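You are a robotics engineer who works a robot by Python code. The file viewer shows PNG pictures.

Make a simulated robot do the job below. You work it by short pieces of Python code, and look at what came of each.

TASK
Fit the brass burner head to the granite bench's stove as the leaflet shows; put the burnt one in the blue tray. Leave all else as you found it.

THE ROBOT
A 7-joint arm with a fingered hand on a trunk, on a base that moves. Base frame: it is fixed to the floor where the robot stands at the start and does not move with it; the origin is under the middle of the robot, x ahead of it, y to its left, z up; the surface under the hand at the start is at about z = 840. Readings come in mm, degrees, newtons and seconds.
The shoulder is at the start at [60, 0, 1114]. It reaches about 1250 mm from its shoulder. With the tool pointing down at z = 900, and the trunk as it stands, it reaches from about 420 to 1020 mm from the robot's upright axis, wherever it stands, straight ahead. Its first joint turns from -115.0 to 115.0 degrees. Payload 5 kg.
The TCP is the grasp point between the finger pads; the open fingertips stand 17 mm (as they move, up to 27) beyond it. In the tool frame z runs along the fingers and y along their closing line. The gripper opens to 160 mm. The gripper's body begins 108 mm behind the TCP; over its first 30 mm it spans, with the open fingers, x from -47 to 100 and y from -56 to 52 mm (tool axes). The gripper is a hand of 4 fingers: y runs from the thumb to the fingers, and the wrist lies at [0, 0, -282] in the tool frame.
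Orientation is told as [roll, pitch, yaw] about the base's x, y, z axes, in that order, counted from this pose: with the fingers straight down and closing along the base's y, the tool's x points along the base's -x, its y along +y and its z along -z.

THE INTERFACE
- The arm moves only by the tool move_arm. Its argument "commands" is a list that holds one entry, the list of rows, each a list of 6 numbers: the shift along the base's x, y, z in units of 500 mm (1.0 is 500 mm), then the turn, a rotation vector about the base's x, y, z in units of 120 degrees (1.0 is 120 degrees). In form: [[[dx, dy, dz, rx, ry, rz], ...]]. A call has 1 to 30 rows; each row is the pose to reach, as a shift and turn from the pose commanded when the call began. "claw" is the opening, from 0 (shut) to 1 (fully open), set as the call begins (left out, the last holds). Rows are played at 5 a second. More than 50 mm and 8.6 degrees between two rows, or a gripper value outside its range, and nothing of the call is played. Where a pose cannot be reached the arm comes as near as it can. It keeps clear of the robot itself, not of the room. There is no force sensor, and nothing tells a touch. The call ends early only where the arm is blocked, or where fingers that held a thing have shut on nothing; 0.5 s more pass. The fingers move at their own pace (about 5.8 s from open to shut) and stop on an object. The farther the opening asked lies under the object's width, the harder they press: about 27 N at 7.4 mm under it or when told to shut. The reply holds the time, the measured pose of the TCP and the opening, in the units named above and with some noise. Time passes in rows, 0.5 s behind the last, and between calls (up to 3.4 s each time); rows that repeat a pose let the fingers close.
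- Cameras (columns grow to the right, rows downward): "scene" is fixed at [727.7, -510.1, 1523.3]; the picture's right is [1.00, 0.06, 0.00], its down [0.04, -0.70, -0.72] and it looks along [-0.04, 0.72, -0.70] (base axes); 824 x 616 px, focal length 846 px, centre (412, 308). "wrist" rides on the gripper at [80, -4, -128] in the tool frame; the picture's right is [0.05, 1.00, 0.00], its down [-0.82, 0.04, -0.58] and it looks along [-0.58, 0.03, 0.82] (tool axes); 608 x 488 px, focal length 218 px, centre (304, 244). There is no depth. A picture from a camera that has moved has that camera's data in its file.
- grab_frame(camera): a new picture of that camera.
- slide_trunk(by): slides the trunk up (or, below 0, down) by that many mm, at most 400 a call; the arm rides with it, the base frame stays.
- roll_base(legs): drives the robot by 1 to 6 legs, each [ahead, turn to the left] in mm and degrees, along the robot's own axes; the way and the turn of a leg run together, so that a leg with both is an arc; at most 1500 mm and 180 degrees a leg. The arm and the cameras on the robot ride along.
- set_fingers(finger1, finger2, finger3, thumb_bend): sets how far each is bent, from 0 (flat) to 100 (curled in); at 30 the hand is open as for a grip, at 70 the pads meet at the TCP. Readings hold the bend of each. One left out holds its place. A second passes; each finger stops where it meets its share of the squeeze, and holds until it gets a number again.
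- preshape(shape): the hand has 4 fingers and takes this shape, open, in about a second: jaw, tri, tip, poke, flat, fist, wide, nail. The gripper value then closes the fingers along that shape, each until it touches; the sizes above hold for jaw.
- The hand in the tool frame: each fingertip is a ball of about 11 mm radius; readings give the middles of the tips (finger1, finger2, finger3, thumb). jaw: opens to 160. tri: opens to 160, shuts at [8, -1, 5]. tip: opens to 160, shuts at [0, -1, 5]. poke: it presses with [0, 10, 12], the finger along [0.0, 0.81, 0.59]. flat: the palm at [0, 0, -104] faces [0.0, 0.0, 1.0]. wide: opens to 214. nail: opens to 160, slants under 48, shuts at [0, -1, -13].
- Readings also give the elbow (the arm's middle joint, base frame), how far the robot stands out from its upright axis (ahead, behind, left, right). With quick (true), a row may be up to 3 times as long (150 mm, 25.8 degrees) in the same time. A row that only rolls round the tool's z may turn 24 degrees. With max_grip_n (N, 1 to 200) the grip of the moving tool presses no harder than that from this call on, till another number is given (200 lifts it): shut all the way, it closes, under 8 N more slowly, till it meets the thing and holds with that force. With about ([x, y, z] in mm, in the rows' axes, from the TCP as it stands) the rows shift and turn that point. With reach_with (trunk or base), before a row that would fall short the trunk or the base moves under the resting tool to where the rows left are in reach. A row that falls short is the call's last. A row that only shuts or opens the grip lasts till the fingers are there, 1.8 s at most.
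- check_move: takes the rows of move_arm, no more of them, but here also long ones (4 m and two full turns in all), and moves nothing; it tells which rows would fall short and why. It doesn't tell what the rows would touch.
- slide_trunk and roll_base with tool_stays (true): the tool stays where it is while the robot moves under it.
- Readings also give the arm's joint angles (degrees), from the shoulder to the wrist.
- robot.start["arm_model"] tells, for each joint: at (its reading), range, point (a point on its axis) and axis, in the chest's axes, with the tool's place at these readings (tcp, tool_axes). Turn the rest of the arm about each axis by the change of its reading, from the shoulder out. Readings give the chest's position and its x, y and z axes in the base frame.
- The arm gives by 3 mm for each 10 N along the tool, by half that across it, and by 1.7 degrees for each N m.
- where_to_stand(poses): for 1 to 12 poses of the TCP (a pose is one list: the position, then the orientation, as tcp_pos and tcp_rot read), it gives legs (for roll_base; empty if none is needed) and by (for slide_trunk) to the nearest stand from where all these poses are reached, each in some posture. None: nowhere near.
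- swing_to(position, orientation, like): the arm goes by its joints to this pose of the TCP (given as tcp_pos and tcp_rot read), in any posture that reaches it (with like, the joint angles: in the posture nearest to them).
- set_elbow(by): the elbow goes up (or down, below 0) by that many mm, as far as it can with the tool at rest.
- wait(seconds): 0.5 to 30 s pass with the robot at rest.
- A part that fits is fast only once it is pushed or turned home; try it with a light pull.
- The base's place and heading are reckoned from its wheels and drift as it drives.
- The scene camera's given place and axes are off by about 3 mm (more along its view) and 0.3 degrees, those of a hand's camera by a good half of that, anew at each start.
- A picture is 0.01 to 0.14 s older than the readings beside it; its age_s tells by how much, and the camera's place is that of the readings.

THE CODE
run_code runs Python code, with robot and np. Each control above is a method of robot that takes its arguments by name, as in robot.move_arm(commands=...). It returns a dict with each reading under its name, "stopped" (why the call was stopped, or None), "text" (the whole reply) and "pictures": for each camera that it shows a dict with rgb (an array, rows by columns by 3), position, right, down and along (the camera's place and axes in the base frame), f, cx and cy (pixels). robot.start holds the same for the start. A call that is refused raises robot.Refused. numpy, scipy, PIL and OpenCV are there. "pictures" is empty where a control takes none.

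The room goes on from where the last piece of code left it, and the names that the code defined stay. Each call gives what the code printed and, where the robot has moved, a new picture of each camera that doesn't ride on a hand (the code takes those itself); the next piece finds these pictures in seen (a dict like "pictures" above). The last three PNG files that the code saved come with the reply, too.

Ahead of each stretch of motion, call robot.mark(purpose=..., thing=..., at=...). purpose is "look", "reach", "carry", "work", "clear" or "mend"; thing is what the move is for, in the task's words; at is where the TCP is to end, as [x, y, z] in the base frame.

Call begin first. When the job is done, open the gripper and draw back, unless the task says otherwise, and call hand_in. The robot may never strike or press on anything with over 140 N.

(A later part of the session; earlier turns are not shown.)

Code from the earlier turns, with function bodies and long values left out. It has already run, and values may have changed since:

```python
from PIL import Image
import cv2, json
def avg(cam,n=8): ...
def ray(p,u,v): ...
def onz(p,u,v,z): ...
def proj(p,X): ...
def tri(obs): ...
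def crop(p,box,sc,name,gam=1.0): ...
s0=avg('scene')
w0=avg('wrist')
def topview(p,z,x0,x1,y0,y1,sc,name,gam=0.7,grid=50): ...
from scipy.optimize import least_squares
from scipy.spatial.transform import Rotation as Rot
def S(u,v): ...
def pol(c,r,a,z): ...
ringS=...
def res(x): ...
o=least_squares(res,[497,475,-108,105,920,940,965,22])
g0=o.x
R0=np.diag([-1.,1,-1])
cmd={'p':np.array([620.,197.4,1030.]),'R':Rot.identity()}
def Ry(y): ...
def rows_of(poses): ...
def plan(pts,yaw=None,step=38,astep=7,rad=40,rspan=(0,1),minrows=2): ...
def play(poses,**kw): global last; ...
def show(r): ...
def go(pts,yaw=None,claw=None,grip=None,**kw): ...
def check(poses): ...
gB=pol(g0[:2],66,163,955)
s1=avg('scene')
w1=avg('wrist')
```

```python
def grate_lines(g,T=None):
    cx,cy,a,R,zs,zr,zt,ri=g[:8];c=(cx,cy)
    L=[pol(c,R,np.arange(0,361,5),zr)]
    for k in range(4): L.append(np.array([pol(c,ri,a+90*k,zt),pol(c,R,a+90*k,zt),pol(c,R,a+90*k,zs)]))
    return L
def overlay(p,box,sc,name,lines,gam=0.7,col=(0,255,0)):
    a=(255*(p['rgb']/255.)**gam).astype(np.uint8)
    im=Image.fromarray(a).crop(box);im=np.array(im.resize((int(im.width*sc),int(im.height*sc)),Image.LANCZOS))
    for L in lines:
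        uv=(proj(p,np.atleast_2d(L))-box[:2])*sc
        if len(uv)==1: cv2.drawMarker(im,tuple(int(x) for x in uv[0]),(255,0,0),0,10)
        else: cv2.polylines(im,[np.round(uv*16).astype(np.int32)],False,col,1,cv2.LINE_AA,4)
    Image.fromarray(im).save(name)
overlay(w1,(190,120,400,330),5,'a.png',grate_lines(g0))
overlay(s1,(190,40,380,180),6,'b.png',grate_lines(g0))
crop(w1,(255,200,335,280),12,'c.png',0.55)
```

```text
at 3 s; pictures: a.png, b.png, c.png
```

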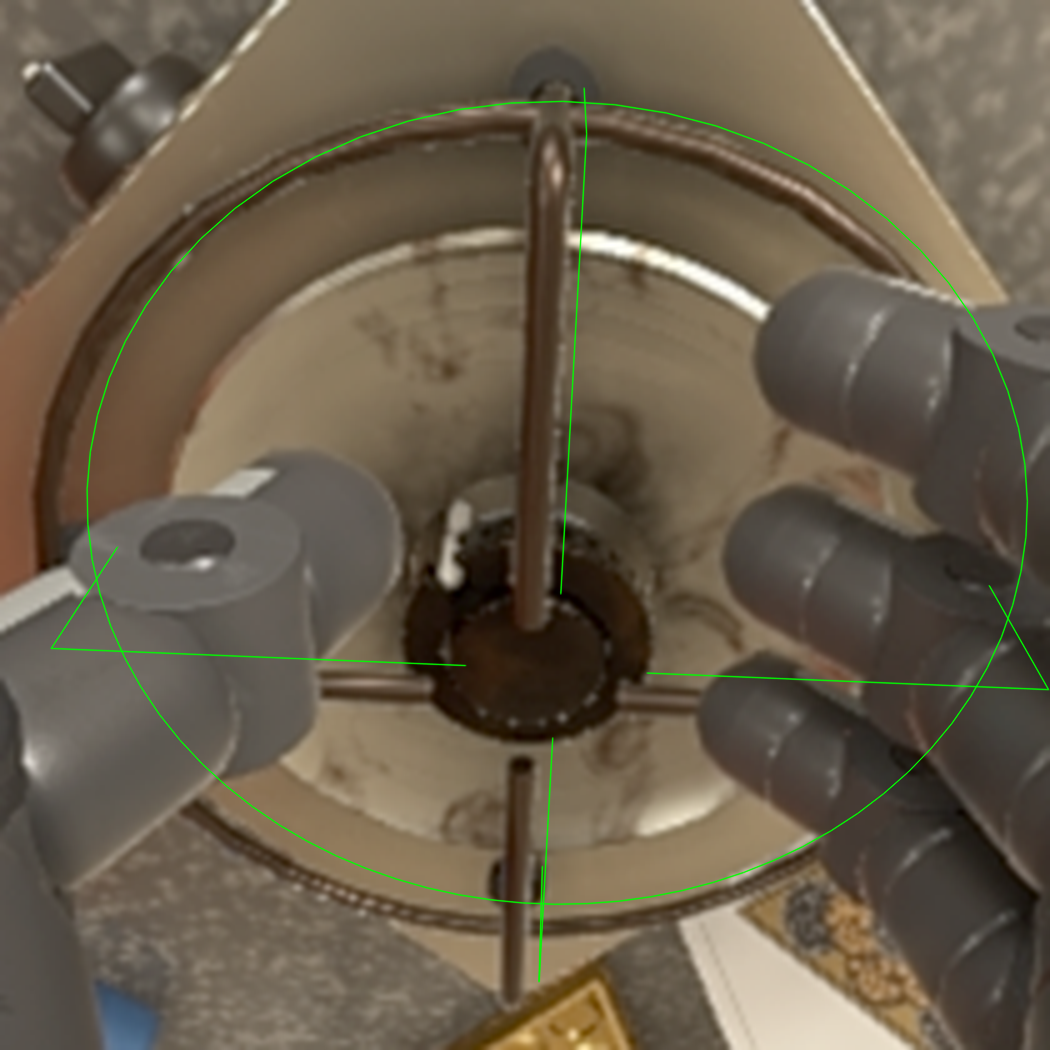

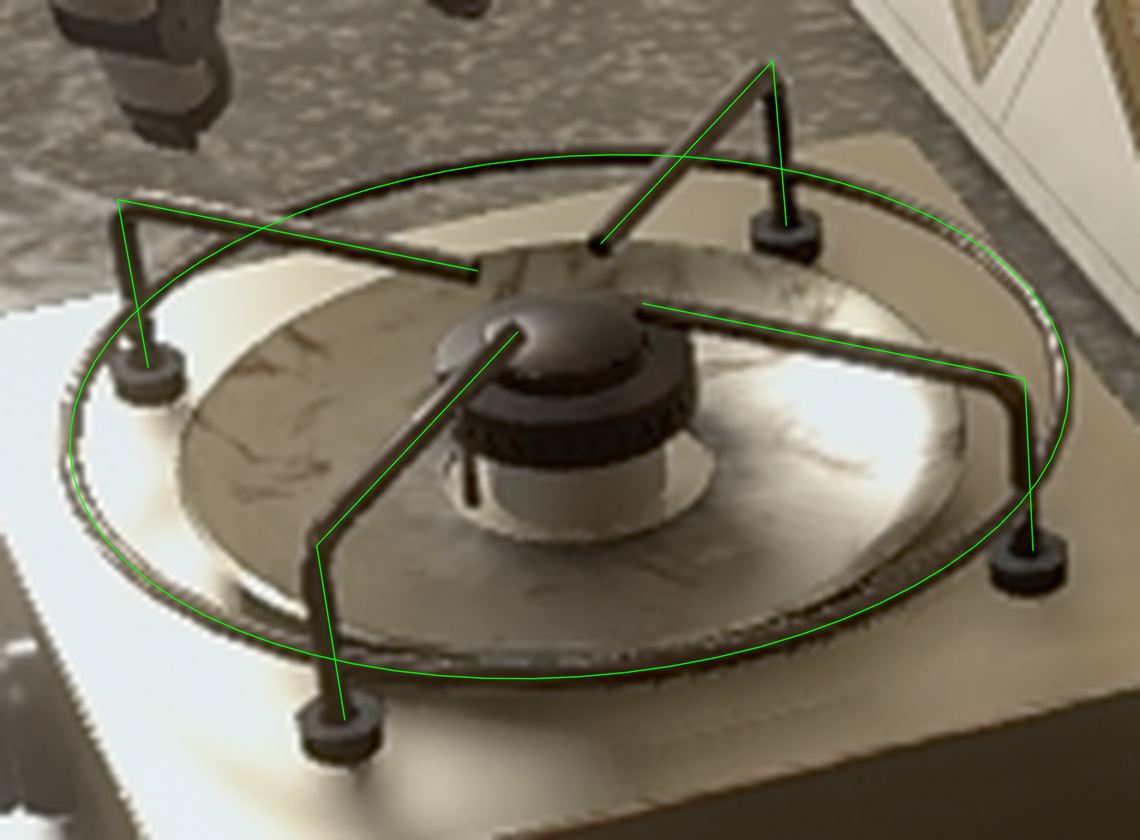

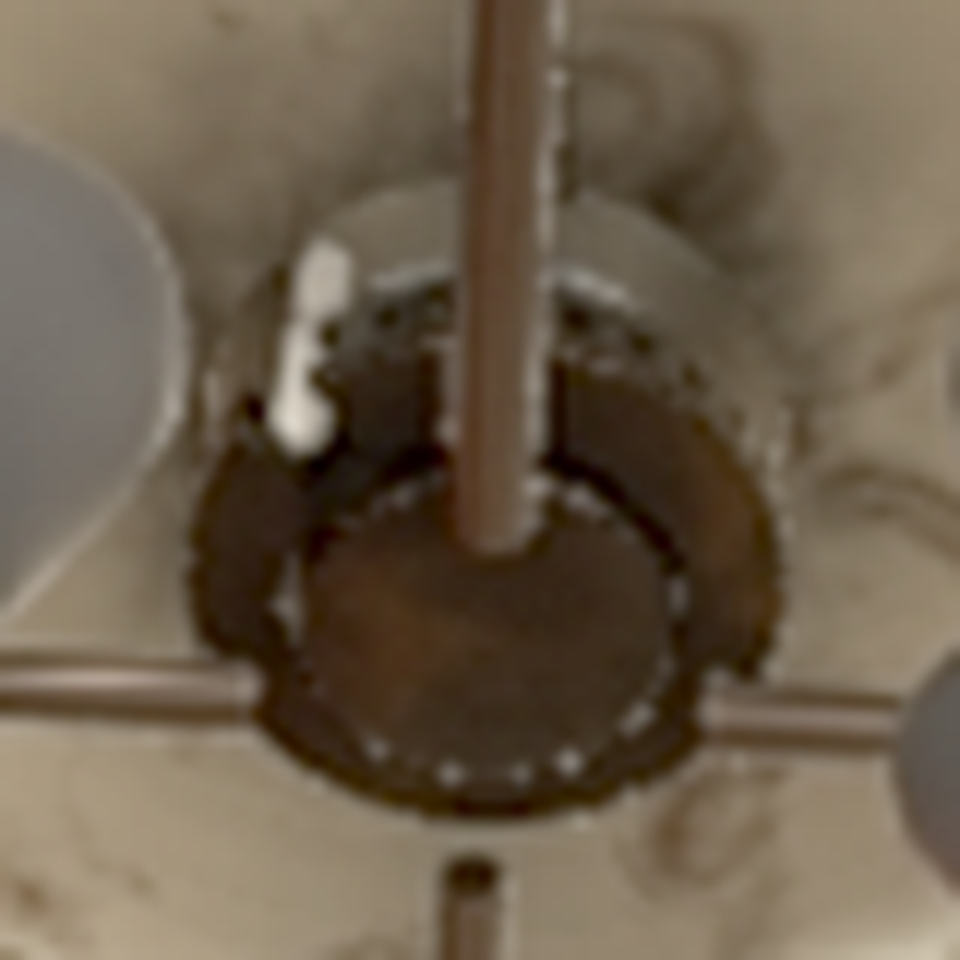

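```python
def adj(p,e):
    q=dict(p);M=np.stack([p['right'],p['down'],p['along']],1)
    U,_,Vt=np.linalg.svd(M);M=U@Vt
    M2=M@Rot.from_rotvec(e[3:6],degrees=True).as_matrix()
    q['position']=p['position']+M@e[:3];q['right'],q['down'],q['along']=M2.T
    return q
def px(box,sc,L): return np.array(L,float)/sc+np.array(box[:2])
def dpoly(uv,Q):
    a=uv[:-1];d=uv[1:]-a;out=[]
    for q in np.atleast_2d(Q):
        t=np.clip(((q-a)*d).sum(1)/((d*d).sum(1)+1e-12),0,1);e=q-(a+t[:,None]*d);n=np.linalg.norm(e,axis=1);i=n.argmin()
        out.append(n[i]*np.sign(d[i,0]*e[i,1]-d[i,1]*e[i,0]))
    return out
W=lambda L:px((190,120),5,L);Sx=lambda L:px((190,40),6,L)
def res1(x):
    g=x[:8];s=adj(s1,x[8:14]);w=adj(w1,x[14:20]);wz=adj(w0,x[14:20]);L=grate_lines(g);r=[]
    ring,A,C,D,B=L
    r+=dpoly(proj(w,ring),W([(47,490),(77,350),(190,217),(350,140),(450,123),(650,130),(800,193),(900,270),(200,812),(300,880),(430,918),(620,918),(780,860)]))
    r+=dpoly(proj(w,B[:2]),W([(550,200),(540,420)]))+dpoly(proj(w,C[:2]),W([(512,980)]))+dpoly(proj(w,A[:2]),W([(325,685)]))+dpoly(proj(w,D[:2]),W([(690,701)]))
    for X,q in [(B[0],(531,620)),(C[0],(520,766)),(A[0],(435,690)),(D[0],(617,697)),(B[2],(554,88)),(C[2],(516,887))]: r+=list(proj(w,X)-W(q))
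    for X,q in [(A[2],(341,720)),(B[2],(149,366)),(C[2],(1029,552)),(D[2],(786,229)),(A[0],(520,333)),(B[0],(478,272)),(C[0],(640,311)),(D[0],(598,246))]: r+=list(proj(s,X)-Sx(q))
    for l,q in [(A,[(360,497),(318,600)]),(B,[(200,212),(400,258),(128,270)]),(C,[(800,341),(960,374),(1022,460)]),(D,[(700,138),(779,130)])]: r+=dpoly(proj(s,l),Sx(q))
    r+=dpoly(proj(s,ring),np.array(ringS))
    r+=dpoly(proj(wz,ring),px((470,0),5,[(400,20),(300,190),(228,350),(185,520),(178,650),(200,790)]))
    r+=dpoly(proj(wz,C[:2]),px((470,0),5,[(520,895),(680,735)]))
    r=list(np.array(r)/0.5)
    r+=list(x[8:14]/[3,3,5,.3,.3,.3])+list(x[14:20]/[1.7,1.7,2.5,.17,.17,.17])
    return np.array(r)
o=least_squares(res1,np.r_[g0,np.zeros(12)]);np.set_printoptions(precision=2);print(o.x,'\n',o.fun,'\n',np.sqrt(np.diag(np.linalg.inv(o.jac.T@o.jac))))
g1=o.x[:8];es=o.x[8:14];ew=o.x[14:20]
def toolR(r): return Rot.from_euler('xyz',r['tcp_rot'],degrees=True).as_matrix()@R0
def tipsW(r,t=None): return np.array(r['tcp_pos'])+np.array(r['fingertips'] if t is None else t)@toolR(r).T
def sph(p,c,rad=11):
    d=c-p['position'];L=np.linalg.norm(d);d/=L;a=np.cross(d,[0.1,0.3,1]);a/=np.linalg.norm(a);b=np.cross(d,a)
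    t=np.linspace(0,2*np.pi,60)[:,None];return c-d*rad**2/L+rad*np.sqrt(1-rad**2/L**2)*(a*np.cos(t)+b*np.sin(t))
r1=last;T=tipsW(r1,[[30,33,6],[0,33,6],[-30,33,6],[0,-35,4]])
w=adj(w1,ew);s=adj(s1,es)
overlay(w,(190,120,400,330),5,'a.png',grate_lines(g1)+[sph(w,c) for c in T])
overlay(s,(170,0,380,180),5,'b.png',grate_lines(g1)+[sph(s,c) for c in T])
```

```text
[ 501.32  474.37 -107.53  110.15  919.17  934.12  961.43   19.76   -0.52   -2.98   -5.08    0.01    0.02   -0.05    0.39   -0.64    1.91   -0.1
    0.39    0.07] 
 [-1.51  1.94  1.34 -0.7  -2.33 -0.26 -0.83  0.04 -0.84  1.66  0.6  -0.53 -3.03  0.16  0.51 -0.37 -0.3   0.19 -0.83 -0.7   0.75 -1.92 -0.75 -0.37
 -0.11  0.11 -0.06  4.1  -0.31 -0.34 -0.79  0.18 -0.37  0.4  -0.22  0.8   0.31 -0.22 -1.46  0.04 -0.37  0.37 -0.42 -1.66  0.1   0.3  -0.37  0.38
  1.56 -0.18  0.71  0.71  0.86  0.62 -0.65 -0.03 -0.56  0.06  2.04  0.78 -1.15 -0.44  0.12 -0.8   0.07  0.5   0.32  0.77 -0.28 -0.42 -1.74  0.33
  1.49 -0.11 -1.67  1.12 -1.77  2.6  -0.17 -0.99 -1.02  0.03  0.06 -0.16  0.23 -0.37  0.76 -0.62  2.32  0.41] 
 [1.67 1.4  0.13 0.22 2.04 2.   1.99 0.24 2.44 2.22 3.24 0.11 0.12 0.14 1.45 1.57 2.13 0.14 0.11 0.09]
at 3 s; pictures: a.png, b.png
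```

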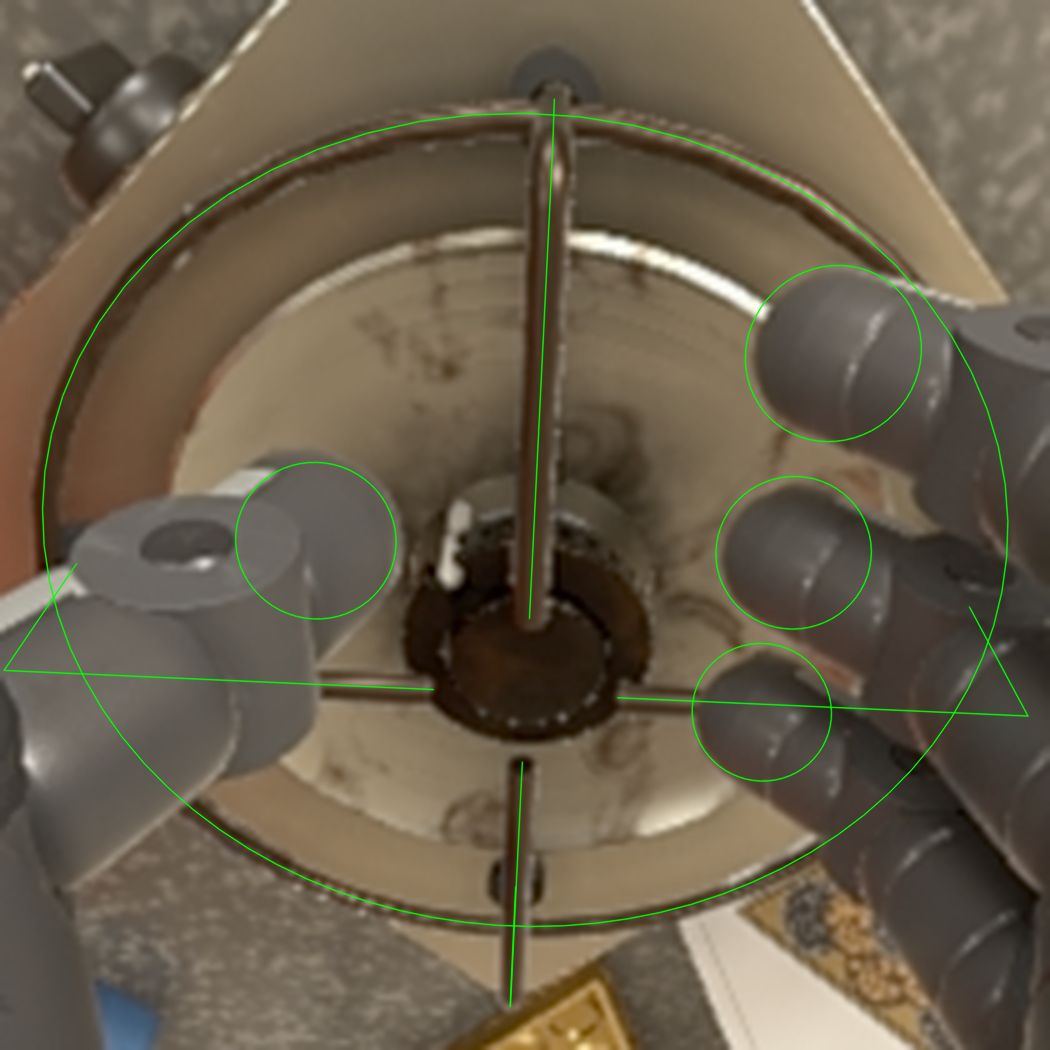

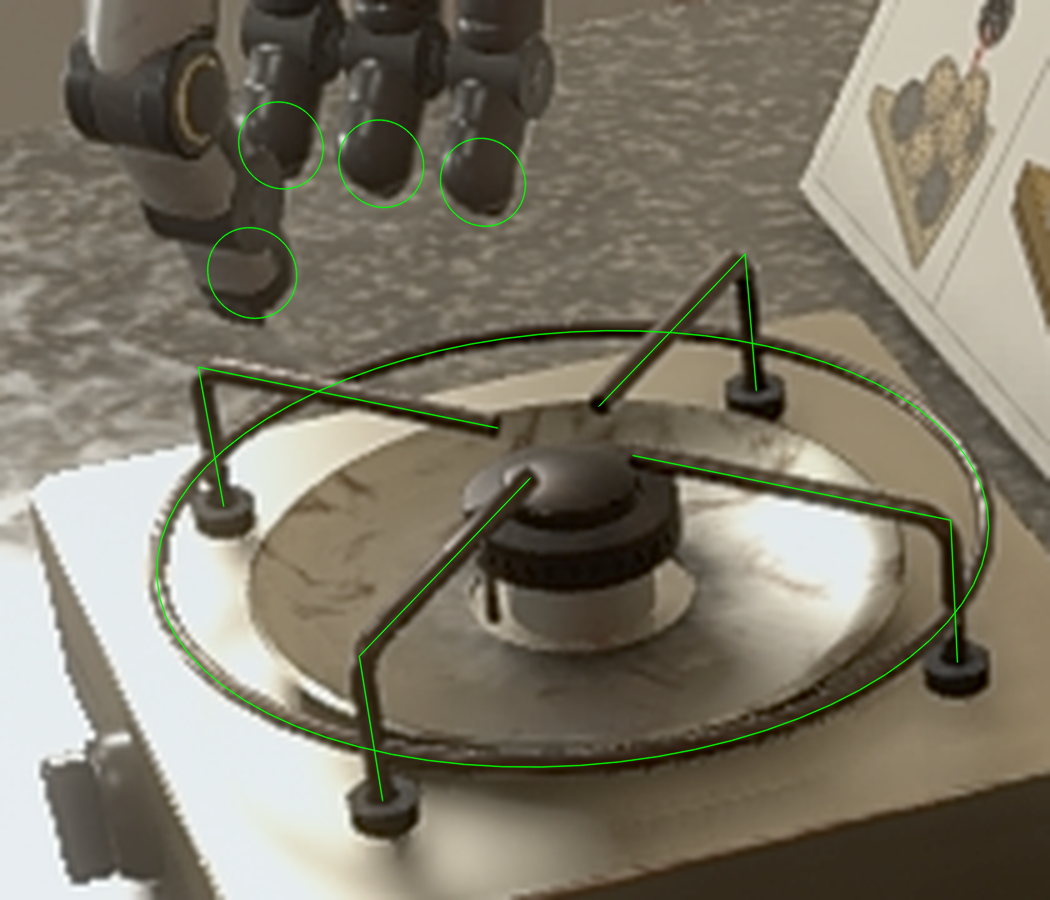

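```python
from scipy.ndimage import map_coordinates,gaussian_filter
def edge(p,q,n,h=2.0,sig=0.5):
    im=p.get('_f')
    if im is None: im=p['_f']=gaussian_filter(p['rgb'].astype(float),(sig,sig,0))
    t=np.arange(-h,h+.01,0.1);P=np.array(q)[None]+t[:,None]*np.array(n)[None]-0.5
    x0,y0=np.maximum(np.floor(P.min(0)).astype(int)-6,0);sub=im[y0:y0+30,x0:x0+30]
    v=np.stack([map_coordinates(sub[...,c],[P[:,1]-y0,P[:,0]-x0],order=3,mode='nearest') for c in range(3)],1)
    g=np.linalg.norm(np.gradient(v,axis=0),axis=1);i=g.argmax()
    return np.array(q)+t[i]*np.array(n),(g[i]*10 if 0<i<len(t)-1 else 0)
def sil(p,pa,c,rad,a0,a1,h=2):
    uv=proj(pa,sph(pa,c,rad));m=uv.mean(0);out=[]
    for q in uv[::2]:
        n=(q-m)/np.linalg.norm(q-m);a=np.degrees(np.arctan2(-n[1],n[0]))
        if (a-a0)%360<=(a1-a0)%360:
            e,g=edge(p,q,n,h)
            if g>6: out.append(e)
    return np.array(out)
T1=T;T0=tipsW(robot.start,[[30,91,6],[0,91,6],[-30,91,6],[0,-93,4]])
SIL=[]
for i,(a0,a1) in enumerate([(95,235),(90,230),(90,225),(-35,100)]): SIL.append(('w',w1,T1[i],i==3,sil(w1,adj(w1,ew),T1[i],12 if i==3 else 10,a0,a1)))
for i,(a0,a1) in enumerate([(270,350),(180,350),(180,350),(310,20)]): SIL.append(('s',s1,T1[i],i==3,sil(s1,adj(s1,es),T1[i],11 if i==3 else 9.5,a0,a1)))
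SIL.append(('w',w0,T0[0],False,sil(w0,adj(w0,ew),T0[0],10,80,190,3)))
SIL.append(('s',s0,T0[2],False,sil(s0,adj(s0,es),T0[2],9.5,185,355,2.5)))
def silres(p,c,rad,Q):
    d=c-p['position'];L=np.linalg.norm(d)
    return [(np.arccos(ray(p,*q)@d/L)-np.arcsin(rad/L))*p['f'] for q in Q]
def res2(x):
    r=list(res1(x[:20]))
    for k,p,c,th,Q in SIL: r+=list(np.array(silres(adj(p,x[14:20] if k=='w' else x[8:14]),c,x[21] if th else x[20],Q))/0.7)
    return np.array(r)
o=least_squares(res2,np.r_[g1,es,ew,10,12],loss='soft_l1');print(o.x,'\n',o.fun,'\n',np.sqrt(np.diag(np.linalg.inv(o.jac.T@o.jac))))
g2=o.x[:8];es=o.x[8:14];ew=o.x[14:20]
# straightness of the bench edge in w0
A_,B_=np.array([10,171.]),np.array([250,6.]);n=np.array([B_[1]-A_[1],A_[0]-B_[0]]);n/=np.linalg.norm(n)
im=w0['rgb'].copy();im=cv2.resize(im[:220,:300],None,fx=4,fy=4,interpolation=cv2.INTER_CUBIC);im=(255*(im/255.)**.6).astype(np.uint8)
cv2.line(im,(0,725),(1060,0),(0,255,0),1);Image.fromarray(im).save('a.png')
overlay(adj(w0,ew),(130,150,500,300),3,'b.png',[sph(adj(w0,ew),c,10) for c in T0])
overlay(adj(s0,es),(290,90,420,260),5,'c.png',[sph(adj(s0,es),c,10) for c in T0])
```

```text
[ 502.12  473.89 -107.51  110.31  916.55  931.46  958.69   19.74    1.39    1.64   -5.47    0.09   -0.04    0.03    0.64   -1.32    4.46   -0.03
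    0.26   -0.05   10.39   12.35] 
 [-1.21  2.24  1.6  -0.47 -2.11 -0.1  -0.76 -0.04 -0.88  1.46  0.21 -1.17 -3.82  0.07  0.43 -0.33 -0.22 -0.18 -0.77 -0.42  0.8  -1.71 -0.63 -0.2
 -0.12  0.42  0.29  4.37 -0.12  0.22 -0.61 -0.08 -0.2   0.64 -0.24  0.33  0.27 -0.2  -1.42  0.11 -0.29  0.58 -0.51 -1.61  0.04  0.48 -0.3   0.53
  1.96  0.07  0.78  0.77  1.04  0.56 -0.74 -0.13 -0.35  0.16  2.15  0.93 -0.9  -0.12  0.48 -0.73  0.28  0.75  0.63  1.12  0.08 -0.1  -1.65  0.38
  1.51 -0.17 -1.8   0.8  -0.67  3.77  0.46  0.55 -1.09  0.29 -0.14  0.11  0.38 -0.78  1.78 -0.15  1.52 -0.27 -0.81 -0.2  -0.16  0.09  0.55  0.13
  0.31  0.56  0.19  0.15  0.18  0.4   0.11  0.13  0.11  0.62 -0.05 -0.09 -0.21 -0.13 -0.27 -0.64  0.04  0.03  0.57  0.37  0.85  1.12 -0.25 -0.58
 -0.86 -1.09 -1.13  0.84  0.45  1.51  0.46 -0.41 -0.93  0.99  0.91  0.34 -0.15  0.01  0.    0.1  -0.77 -0.57 -0.33  0.33  1.15  1.01  0.9  -0.19
  0.01  0.26  0.67  0.99  1.35  1.11  0.4  -0.14 -0.62 -0.53 -0.35 -0.35 -0.12 -0.11  0.22  0.6   1.27  1.47  1.44  0.56  0.34  0.05 -0.72 -0.64
 -0.61 -0.37 -0.41 -0.76 -0.69 -0.7  -0.54 -0.89 -0.88 -0.75 -0.81 -0.8   0.15 -0.03 -0.06  0.14 -0.71 -0.52 -0.45 -0.11 -0.15 -0.05 -0.48 -0.36
 -0.47 -0.13] 
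 [0.28 0.44 0.14 0.22 0.55 0.45 0.42 0.29 2.02 1.7  3.21 0.11 0.12 0.11 0.51 0.41 0.55 0.13 0.17 0.09 0.23 0.26]
at 3 s; pictures: a.png, b.png, c.png
```

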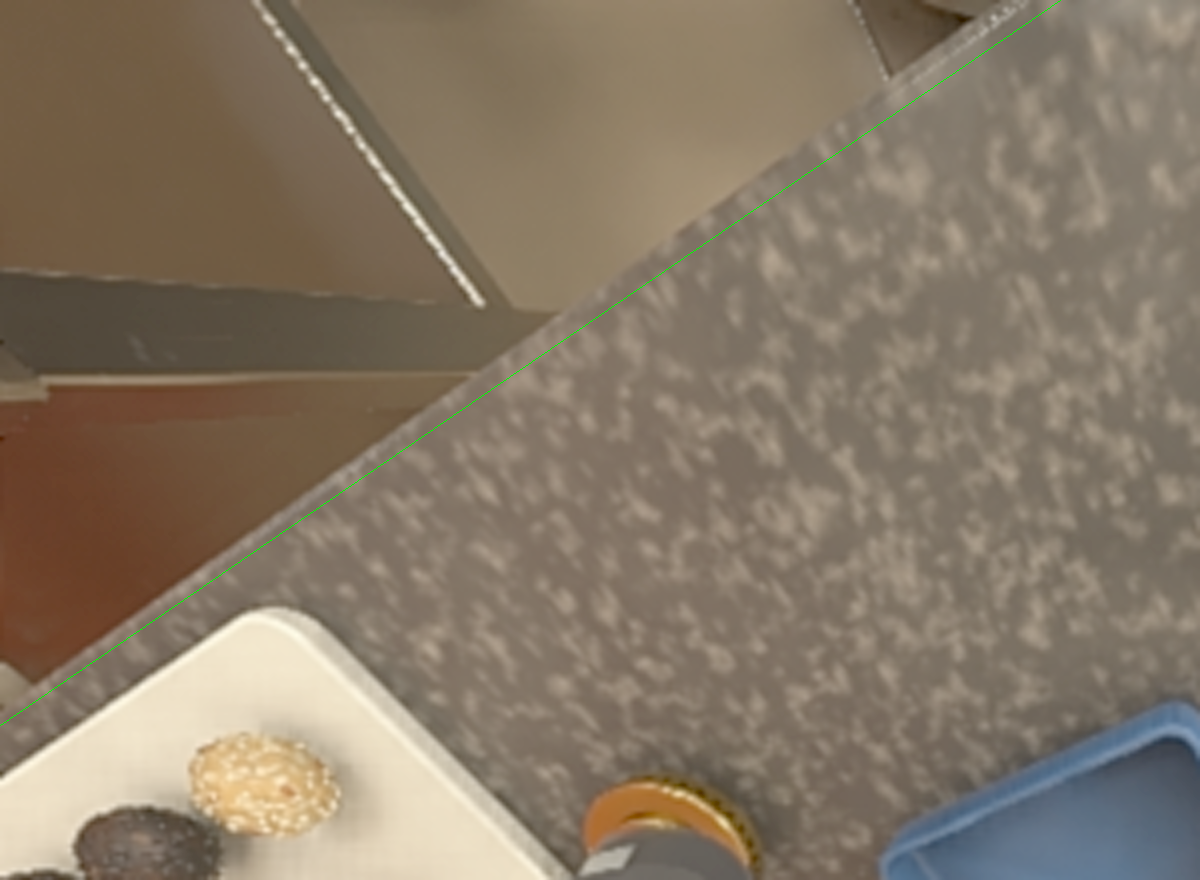

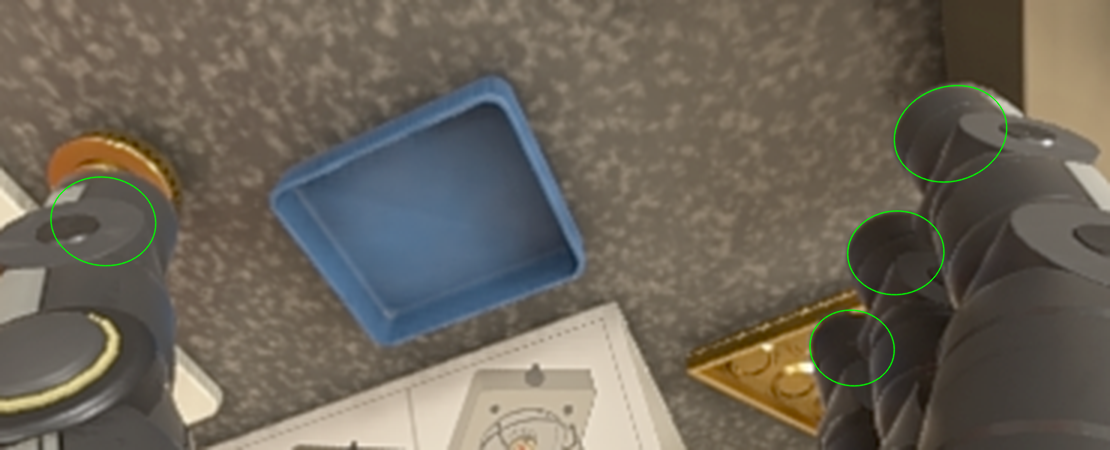

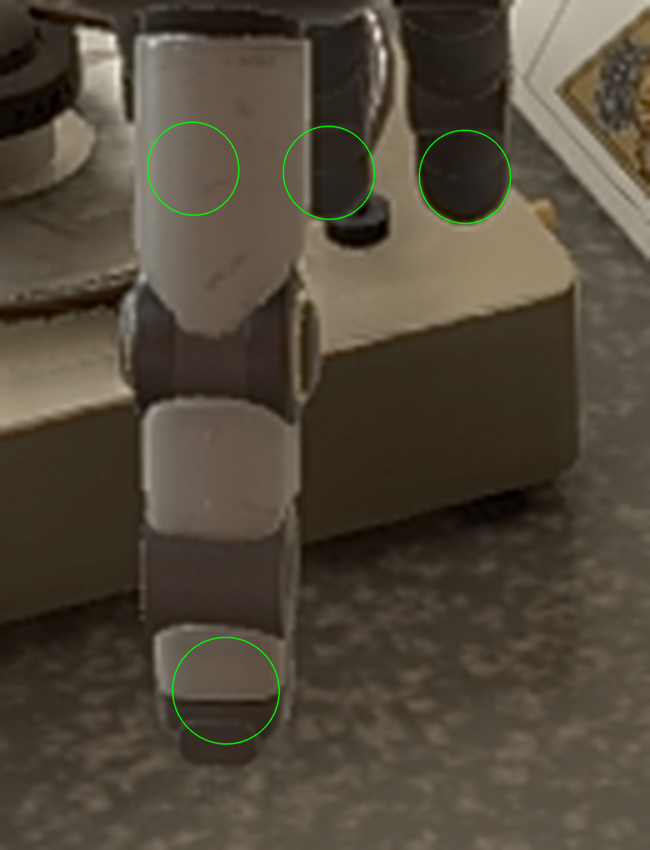

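```python
s=adj(s1,es);w=adj(w1,ew);c0=g2[:2]
def circ(c,r,z,a0=0,a1=360): return pol(c,r,np.linspace(a0,a1,90),z)
def zfit(p,c,r,q,z0=935):
    return least_squares(lambda z:dpoly(proj(p,circ(c,r,z[0],200,360)),q),[z0]).x[0]
H=lambda L:px((235,65),11,L)
print('width',np.linalg.norm(onz(s,*H((300,385)),940)-onz(s,*H((778,385)),940)), onz(s,*H((539,385)),940))
print('rim top',zfit(s,c0,28,H((540,505))),'rim bottom',zfit(s,c0,28,H((545,585))),'cap top',zfit(s,c0,18,H((540,415))),'cap bot',zfit(s,c0,18,H((540,452))),'tube bot',zfit(s,c0,19,H((565,700)),910))
print('pin base',tri([(s,*H((373,645))),(w,*px((255,200),12,(325,265)))]))
Hb=lambda L:px((370,390),10,L)
print('brass',[ (z,np.linalg.norm(onz(s,*Hb((138,365)),z)-onz(s,*Hb((737,365)),z)),onz(s,*Hb((437,368)),z)) for z in (850,855,860)])
Ls=[circ(c0,28.5,942),circ(c0,28.5,930),circ(c0,18,947),circ(c0,19,910.5)]
overlay(s,(235,65,335,145),11,'a.png',Ls,0.6)
overlay(w,(255,200,335,280),12,'b.png',Ls,0.55)
```

```text
width 57.93600757595784 [501.18 476.24 940.  ]
rim top 941.6589510086357 rim bottom 930.8231287755222 cap top 947.8129161650376 cap bot 942.8679450139625 tube bot 909.3099619307959
pin base (array([480.03, 462.24, 911.72]), [array([ 0., -0.]), array([-0., -0.])])
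brass [(850, np.float64(60.061033949163956), array([700.38,  10.18, 850.  ])), (855, np.float64(59.61675596898373), array([700.59,   6.3 , 855.  ])), (860, np.float64(59.17247798880363), array([700.81,   2.41, 860.  ]))]
at 3 s; pictures: a.png, b.png
```

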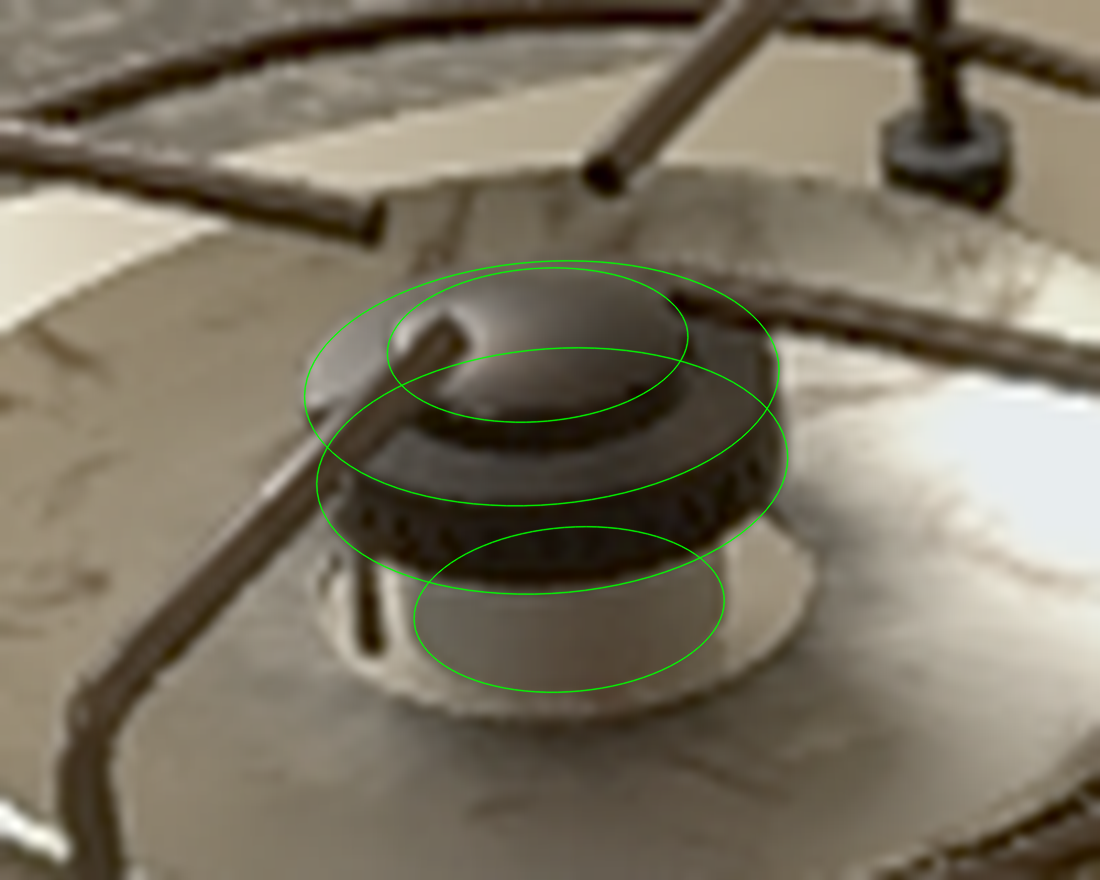

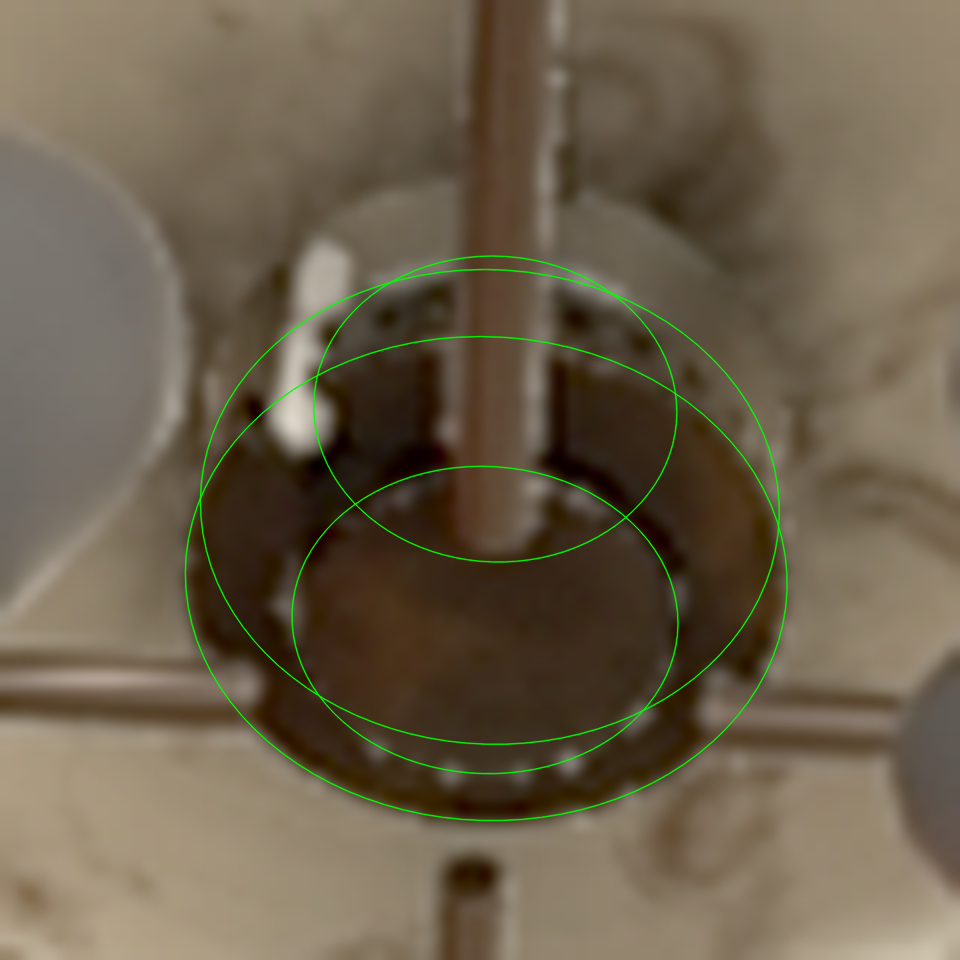

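```python
gB=pol(c0,57,162.5,962.3)
robot.mark(purpose='reach',thing='pan support of the stove',at=[float(x) for x in gB])
r2=go([gB],yaw=-17.5,claw=0.16,step=16)
s2=avg('scene');w2=avg('wrist')
T=tipsW(r2);w=adj(w2,ew);s=adj(s2,es)
overlay(w,(150,110,450,380),4,'a.png',grate_lines(g2)+[sph(w,c,10.3) for c in T])
overlay(s,(170,0,380,180),5,'b.png',grate_lines(g2)+[sph(s,c,10.3) for c in T])
```

```text
cmd [447.76 491.04 962.3 ] [  0.    0.  -17.5] rows 5
{'stopped': None, 'time_s': 4.6, 'tcp_pos': [446.8, 491.5, 962.4], 'tcp_rot': [0.0, 0.1, -17.4], 'grip_width': 25.1, 'bend': [64.0, 64.0, 64.0, 64.0], 'fingertips': [[30.4, 22.6, 5.7], [0.0, 22.9, 6.3], [-30.0, 23.4, 6.3], [-0.4, -22.6, 3.1]], 'joint angles': [-30.6, 29.9, 26.9, 107.3, -17.7, 47.1, -5.9], 'elbow': [292.8, 161.9, 1524.7]}
at 5 s; pictures: scene, a.png, b.png
```

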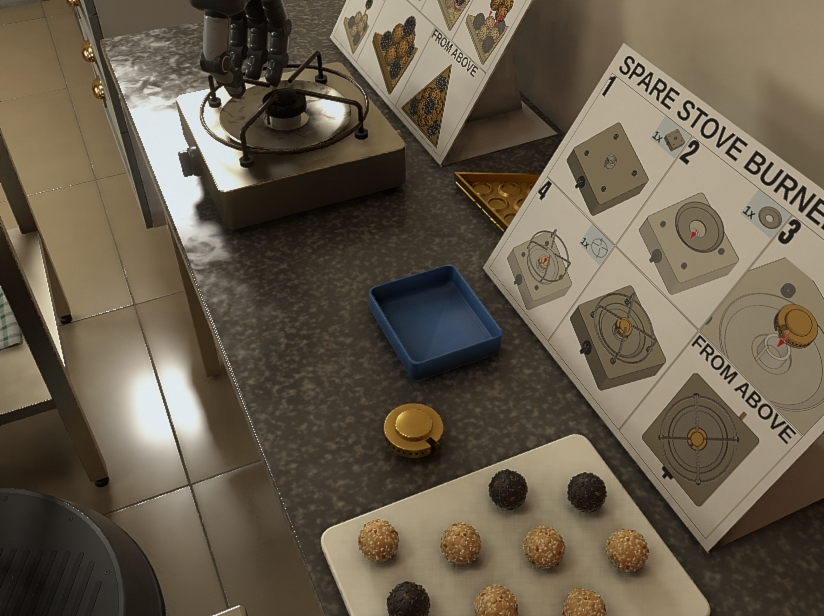

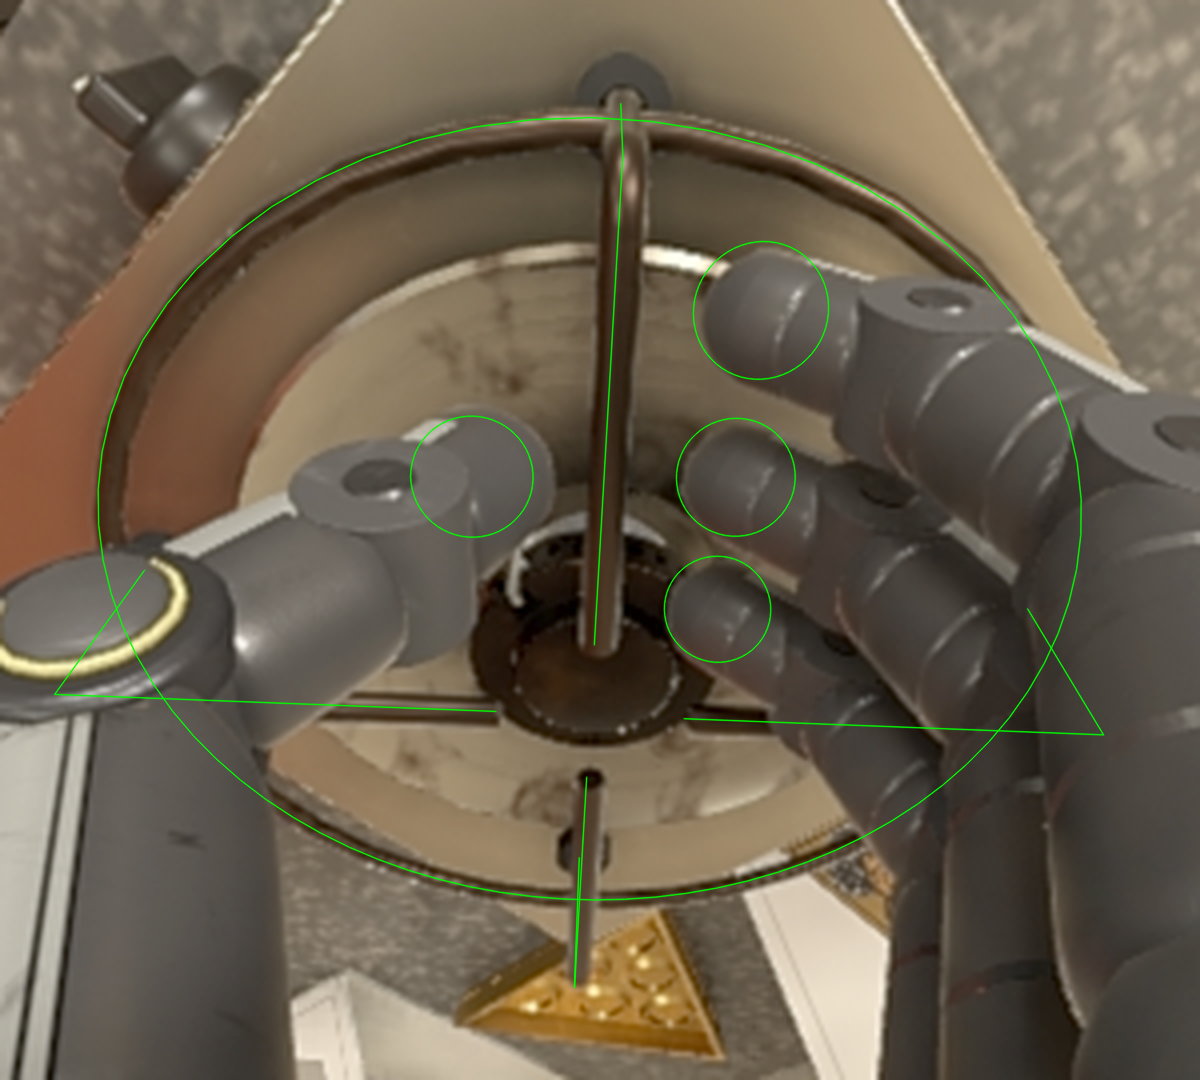

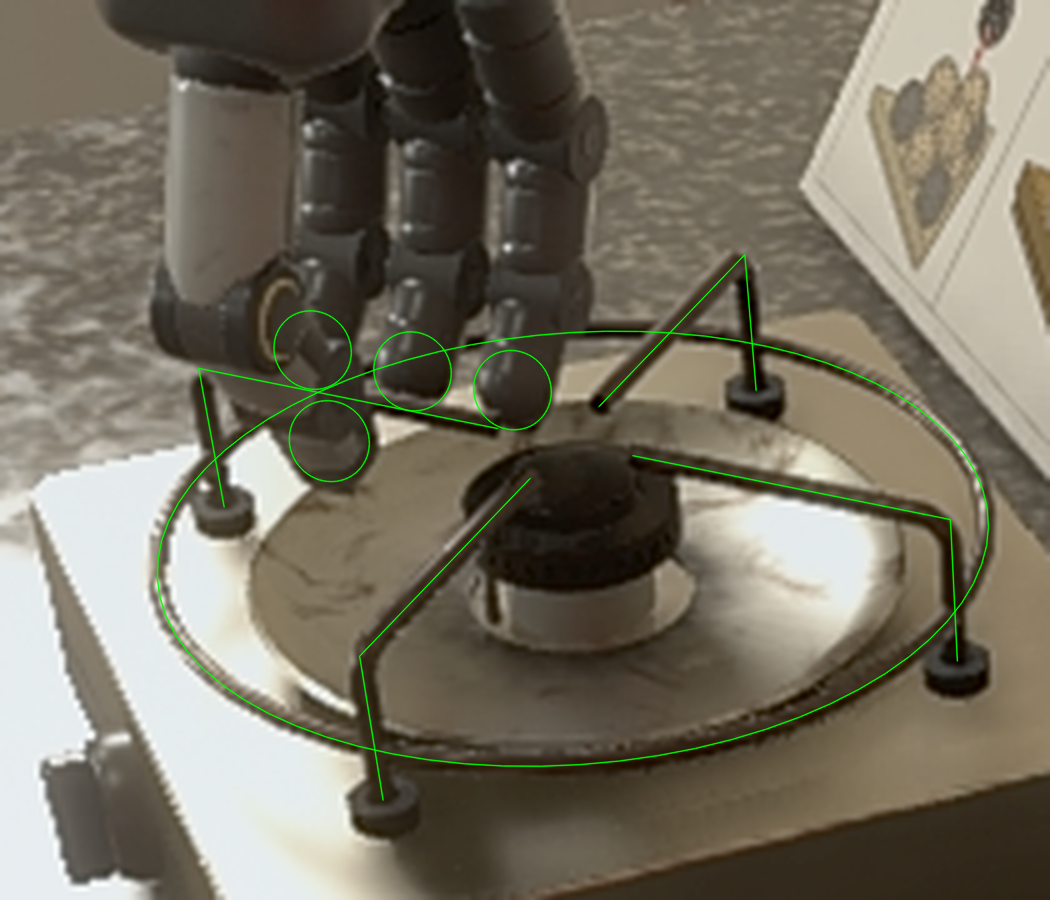

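```python
gB=gB+[0,0,-0.7]
r3=play([(gB,cmd['R'])]*4,claw=0.0)
s3=avg('scene');w3=avg('wrist')
def look(r,p_s,p_w,g=None):
    w=adj(p_w,ew);s=adj(p_s,es);L=[] if g is None else grate_lines(g)
    overlay(w,(150,110,450,380),4,'a.png',L)
    overlay(s,(130,0,400,190),4,'b.png',L)
look(r3,s3,w3,g2)
```

```text
cmd [447.76 491.04 961.6 ] [  0.    0.  -17.5] rows 4
{'stopped': None, 'time_s': 7.3, 'tcp_pos': [448.1, 490.7, 962.5], 'tcp_rot': [0.1, 0.1, -17.4], 'grip_width': 3.8, 'bend': [70.0, 70.0, 70.0, 69.0], 'fingertips': [[30.7, 9.8, 5.6], [0.3, 9.4, 5.9], [-30.3, 10.0, 5.9], [0.4, -14.7, 2.8]], 'joint angles': [-30.5, 29.8, 27.0, 107.4, -17.6, 47.0, -6.0], 'elbow': [292.8, 161.9, 1524.7]}
at 7 s; pictures: scene, a.png, b.png
```

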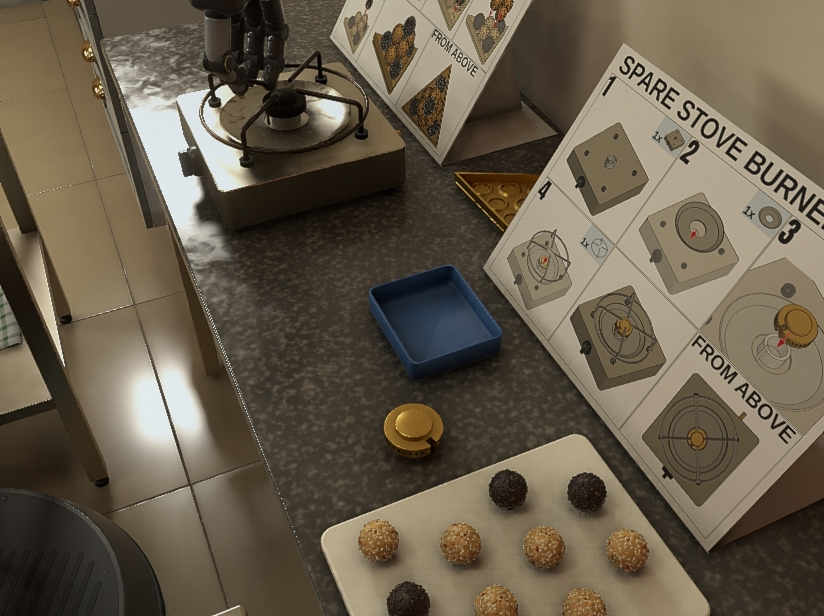

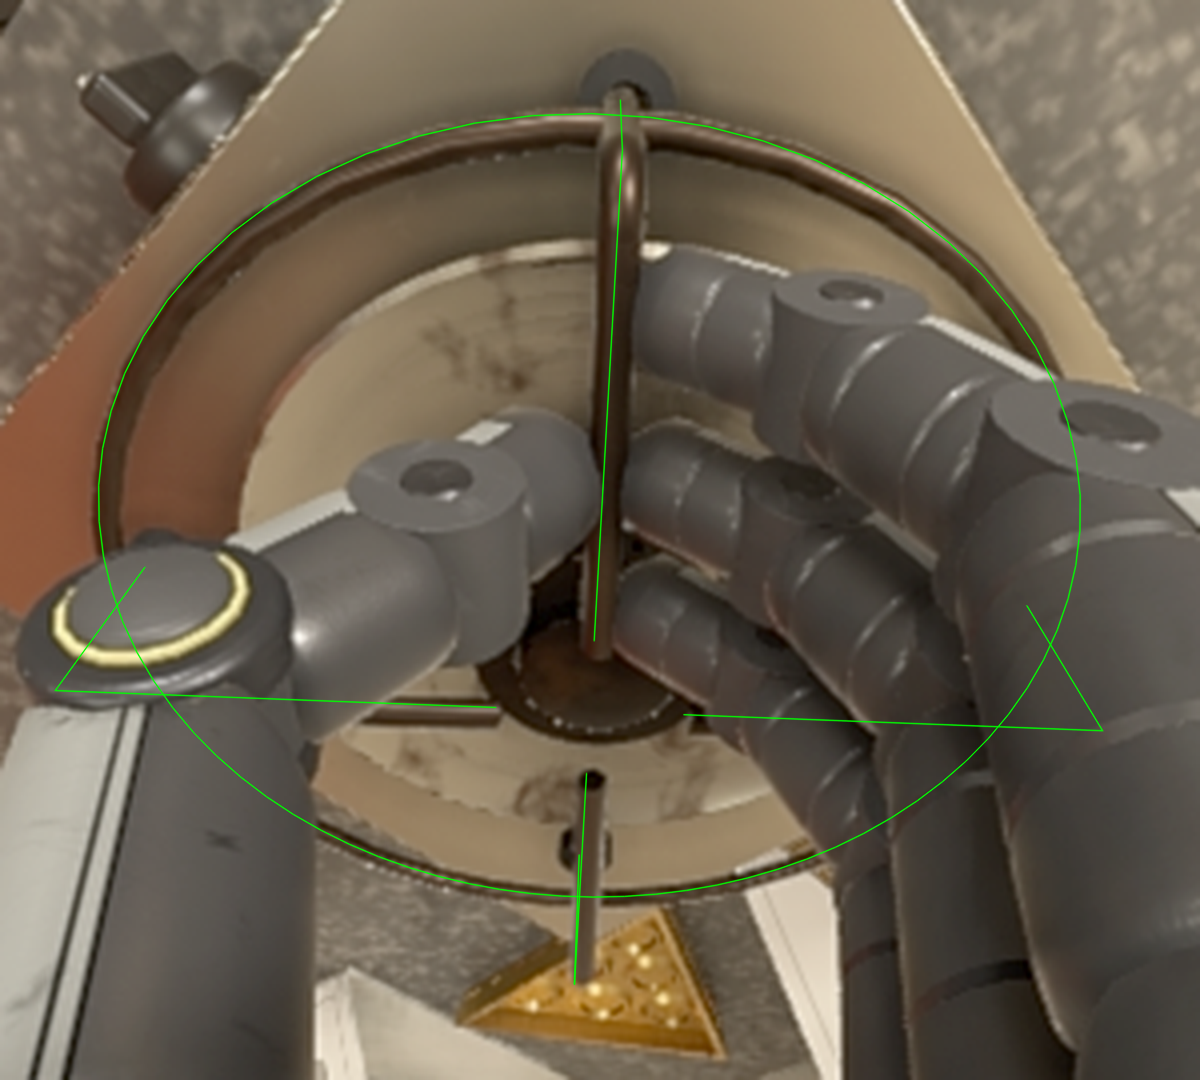

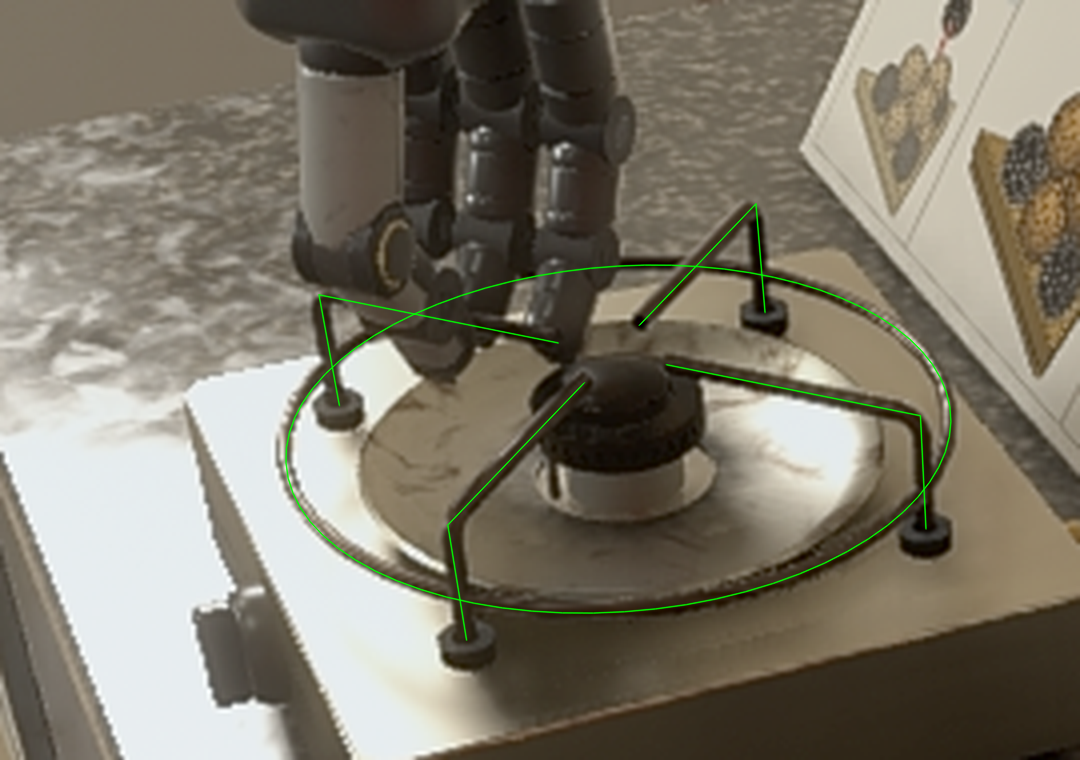

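```python
park=gB+np.array([-0.46*272+0.887*5,0.887*272+0.46*5,-70])
robot.mark(purpose='carry',thing='pan support of the stove',at=[float(x) for x in park])
r4=play([(gB+[0,0,z],cmd['R']) for z in (3,9,17,27,38,48,55)])
s4=avg('scene');w4=avg('wrist')
g=g2.copy();g[4:7]+=55
look(r4,s4,w4,g);print(park)
```

```text
cmd [ 447.76  491.04 1016.6 ] [  0.    0.  -17.5] rows 7
{'stopped': None, 'time_s': 9.1, 'tcp_pos': [450.0, 489.4, 1014.5], 'tcp_rot': [0.1, -0.1, -17.4], 'grip_width': 1.7, 'bend': [71.0, 69.0, 71.0, 69.0], 'fingertips': [[30.4, 7.3, 5.1], [0.1, 12.4, 7.3], [-30.0, 8.4, 4.6], [0.1, -12.2, 3.1]], 'joint angles': [-29.2, 26.1, 28.3, 105.4, -15.4, 52.2, -8.0], 'elbow': [272.7, 142.0, 1547.6]}
[327.08 734.6  891.6 ]
at 9 s; pictures: scene, a.png, b.png
```

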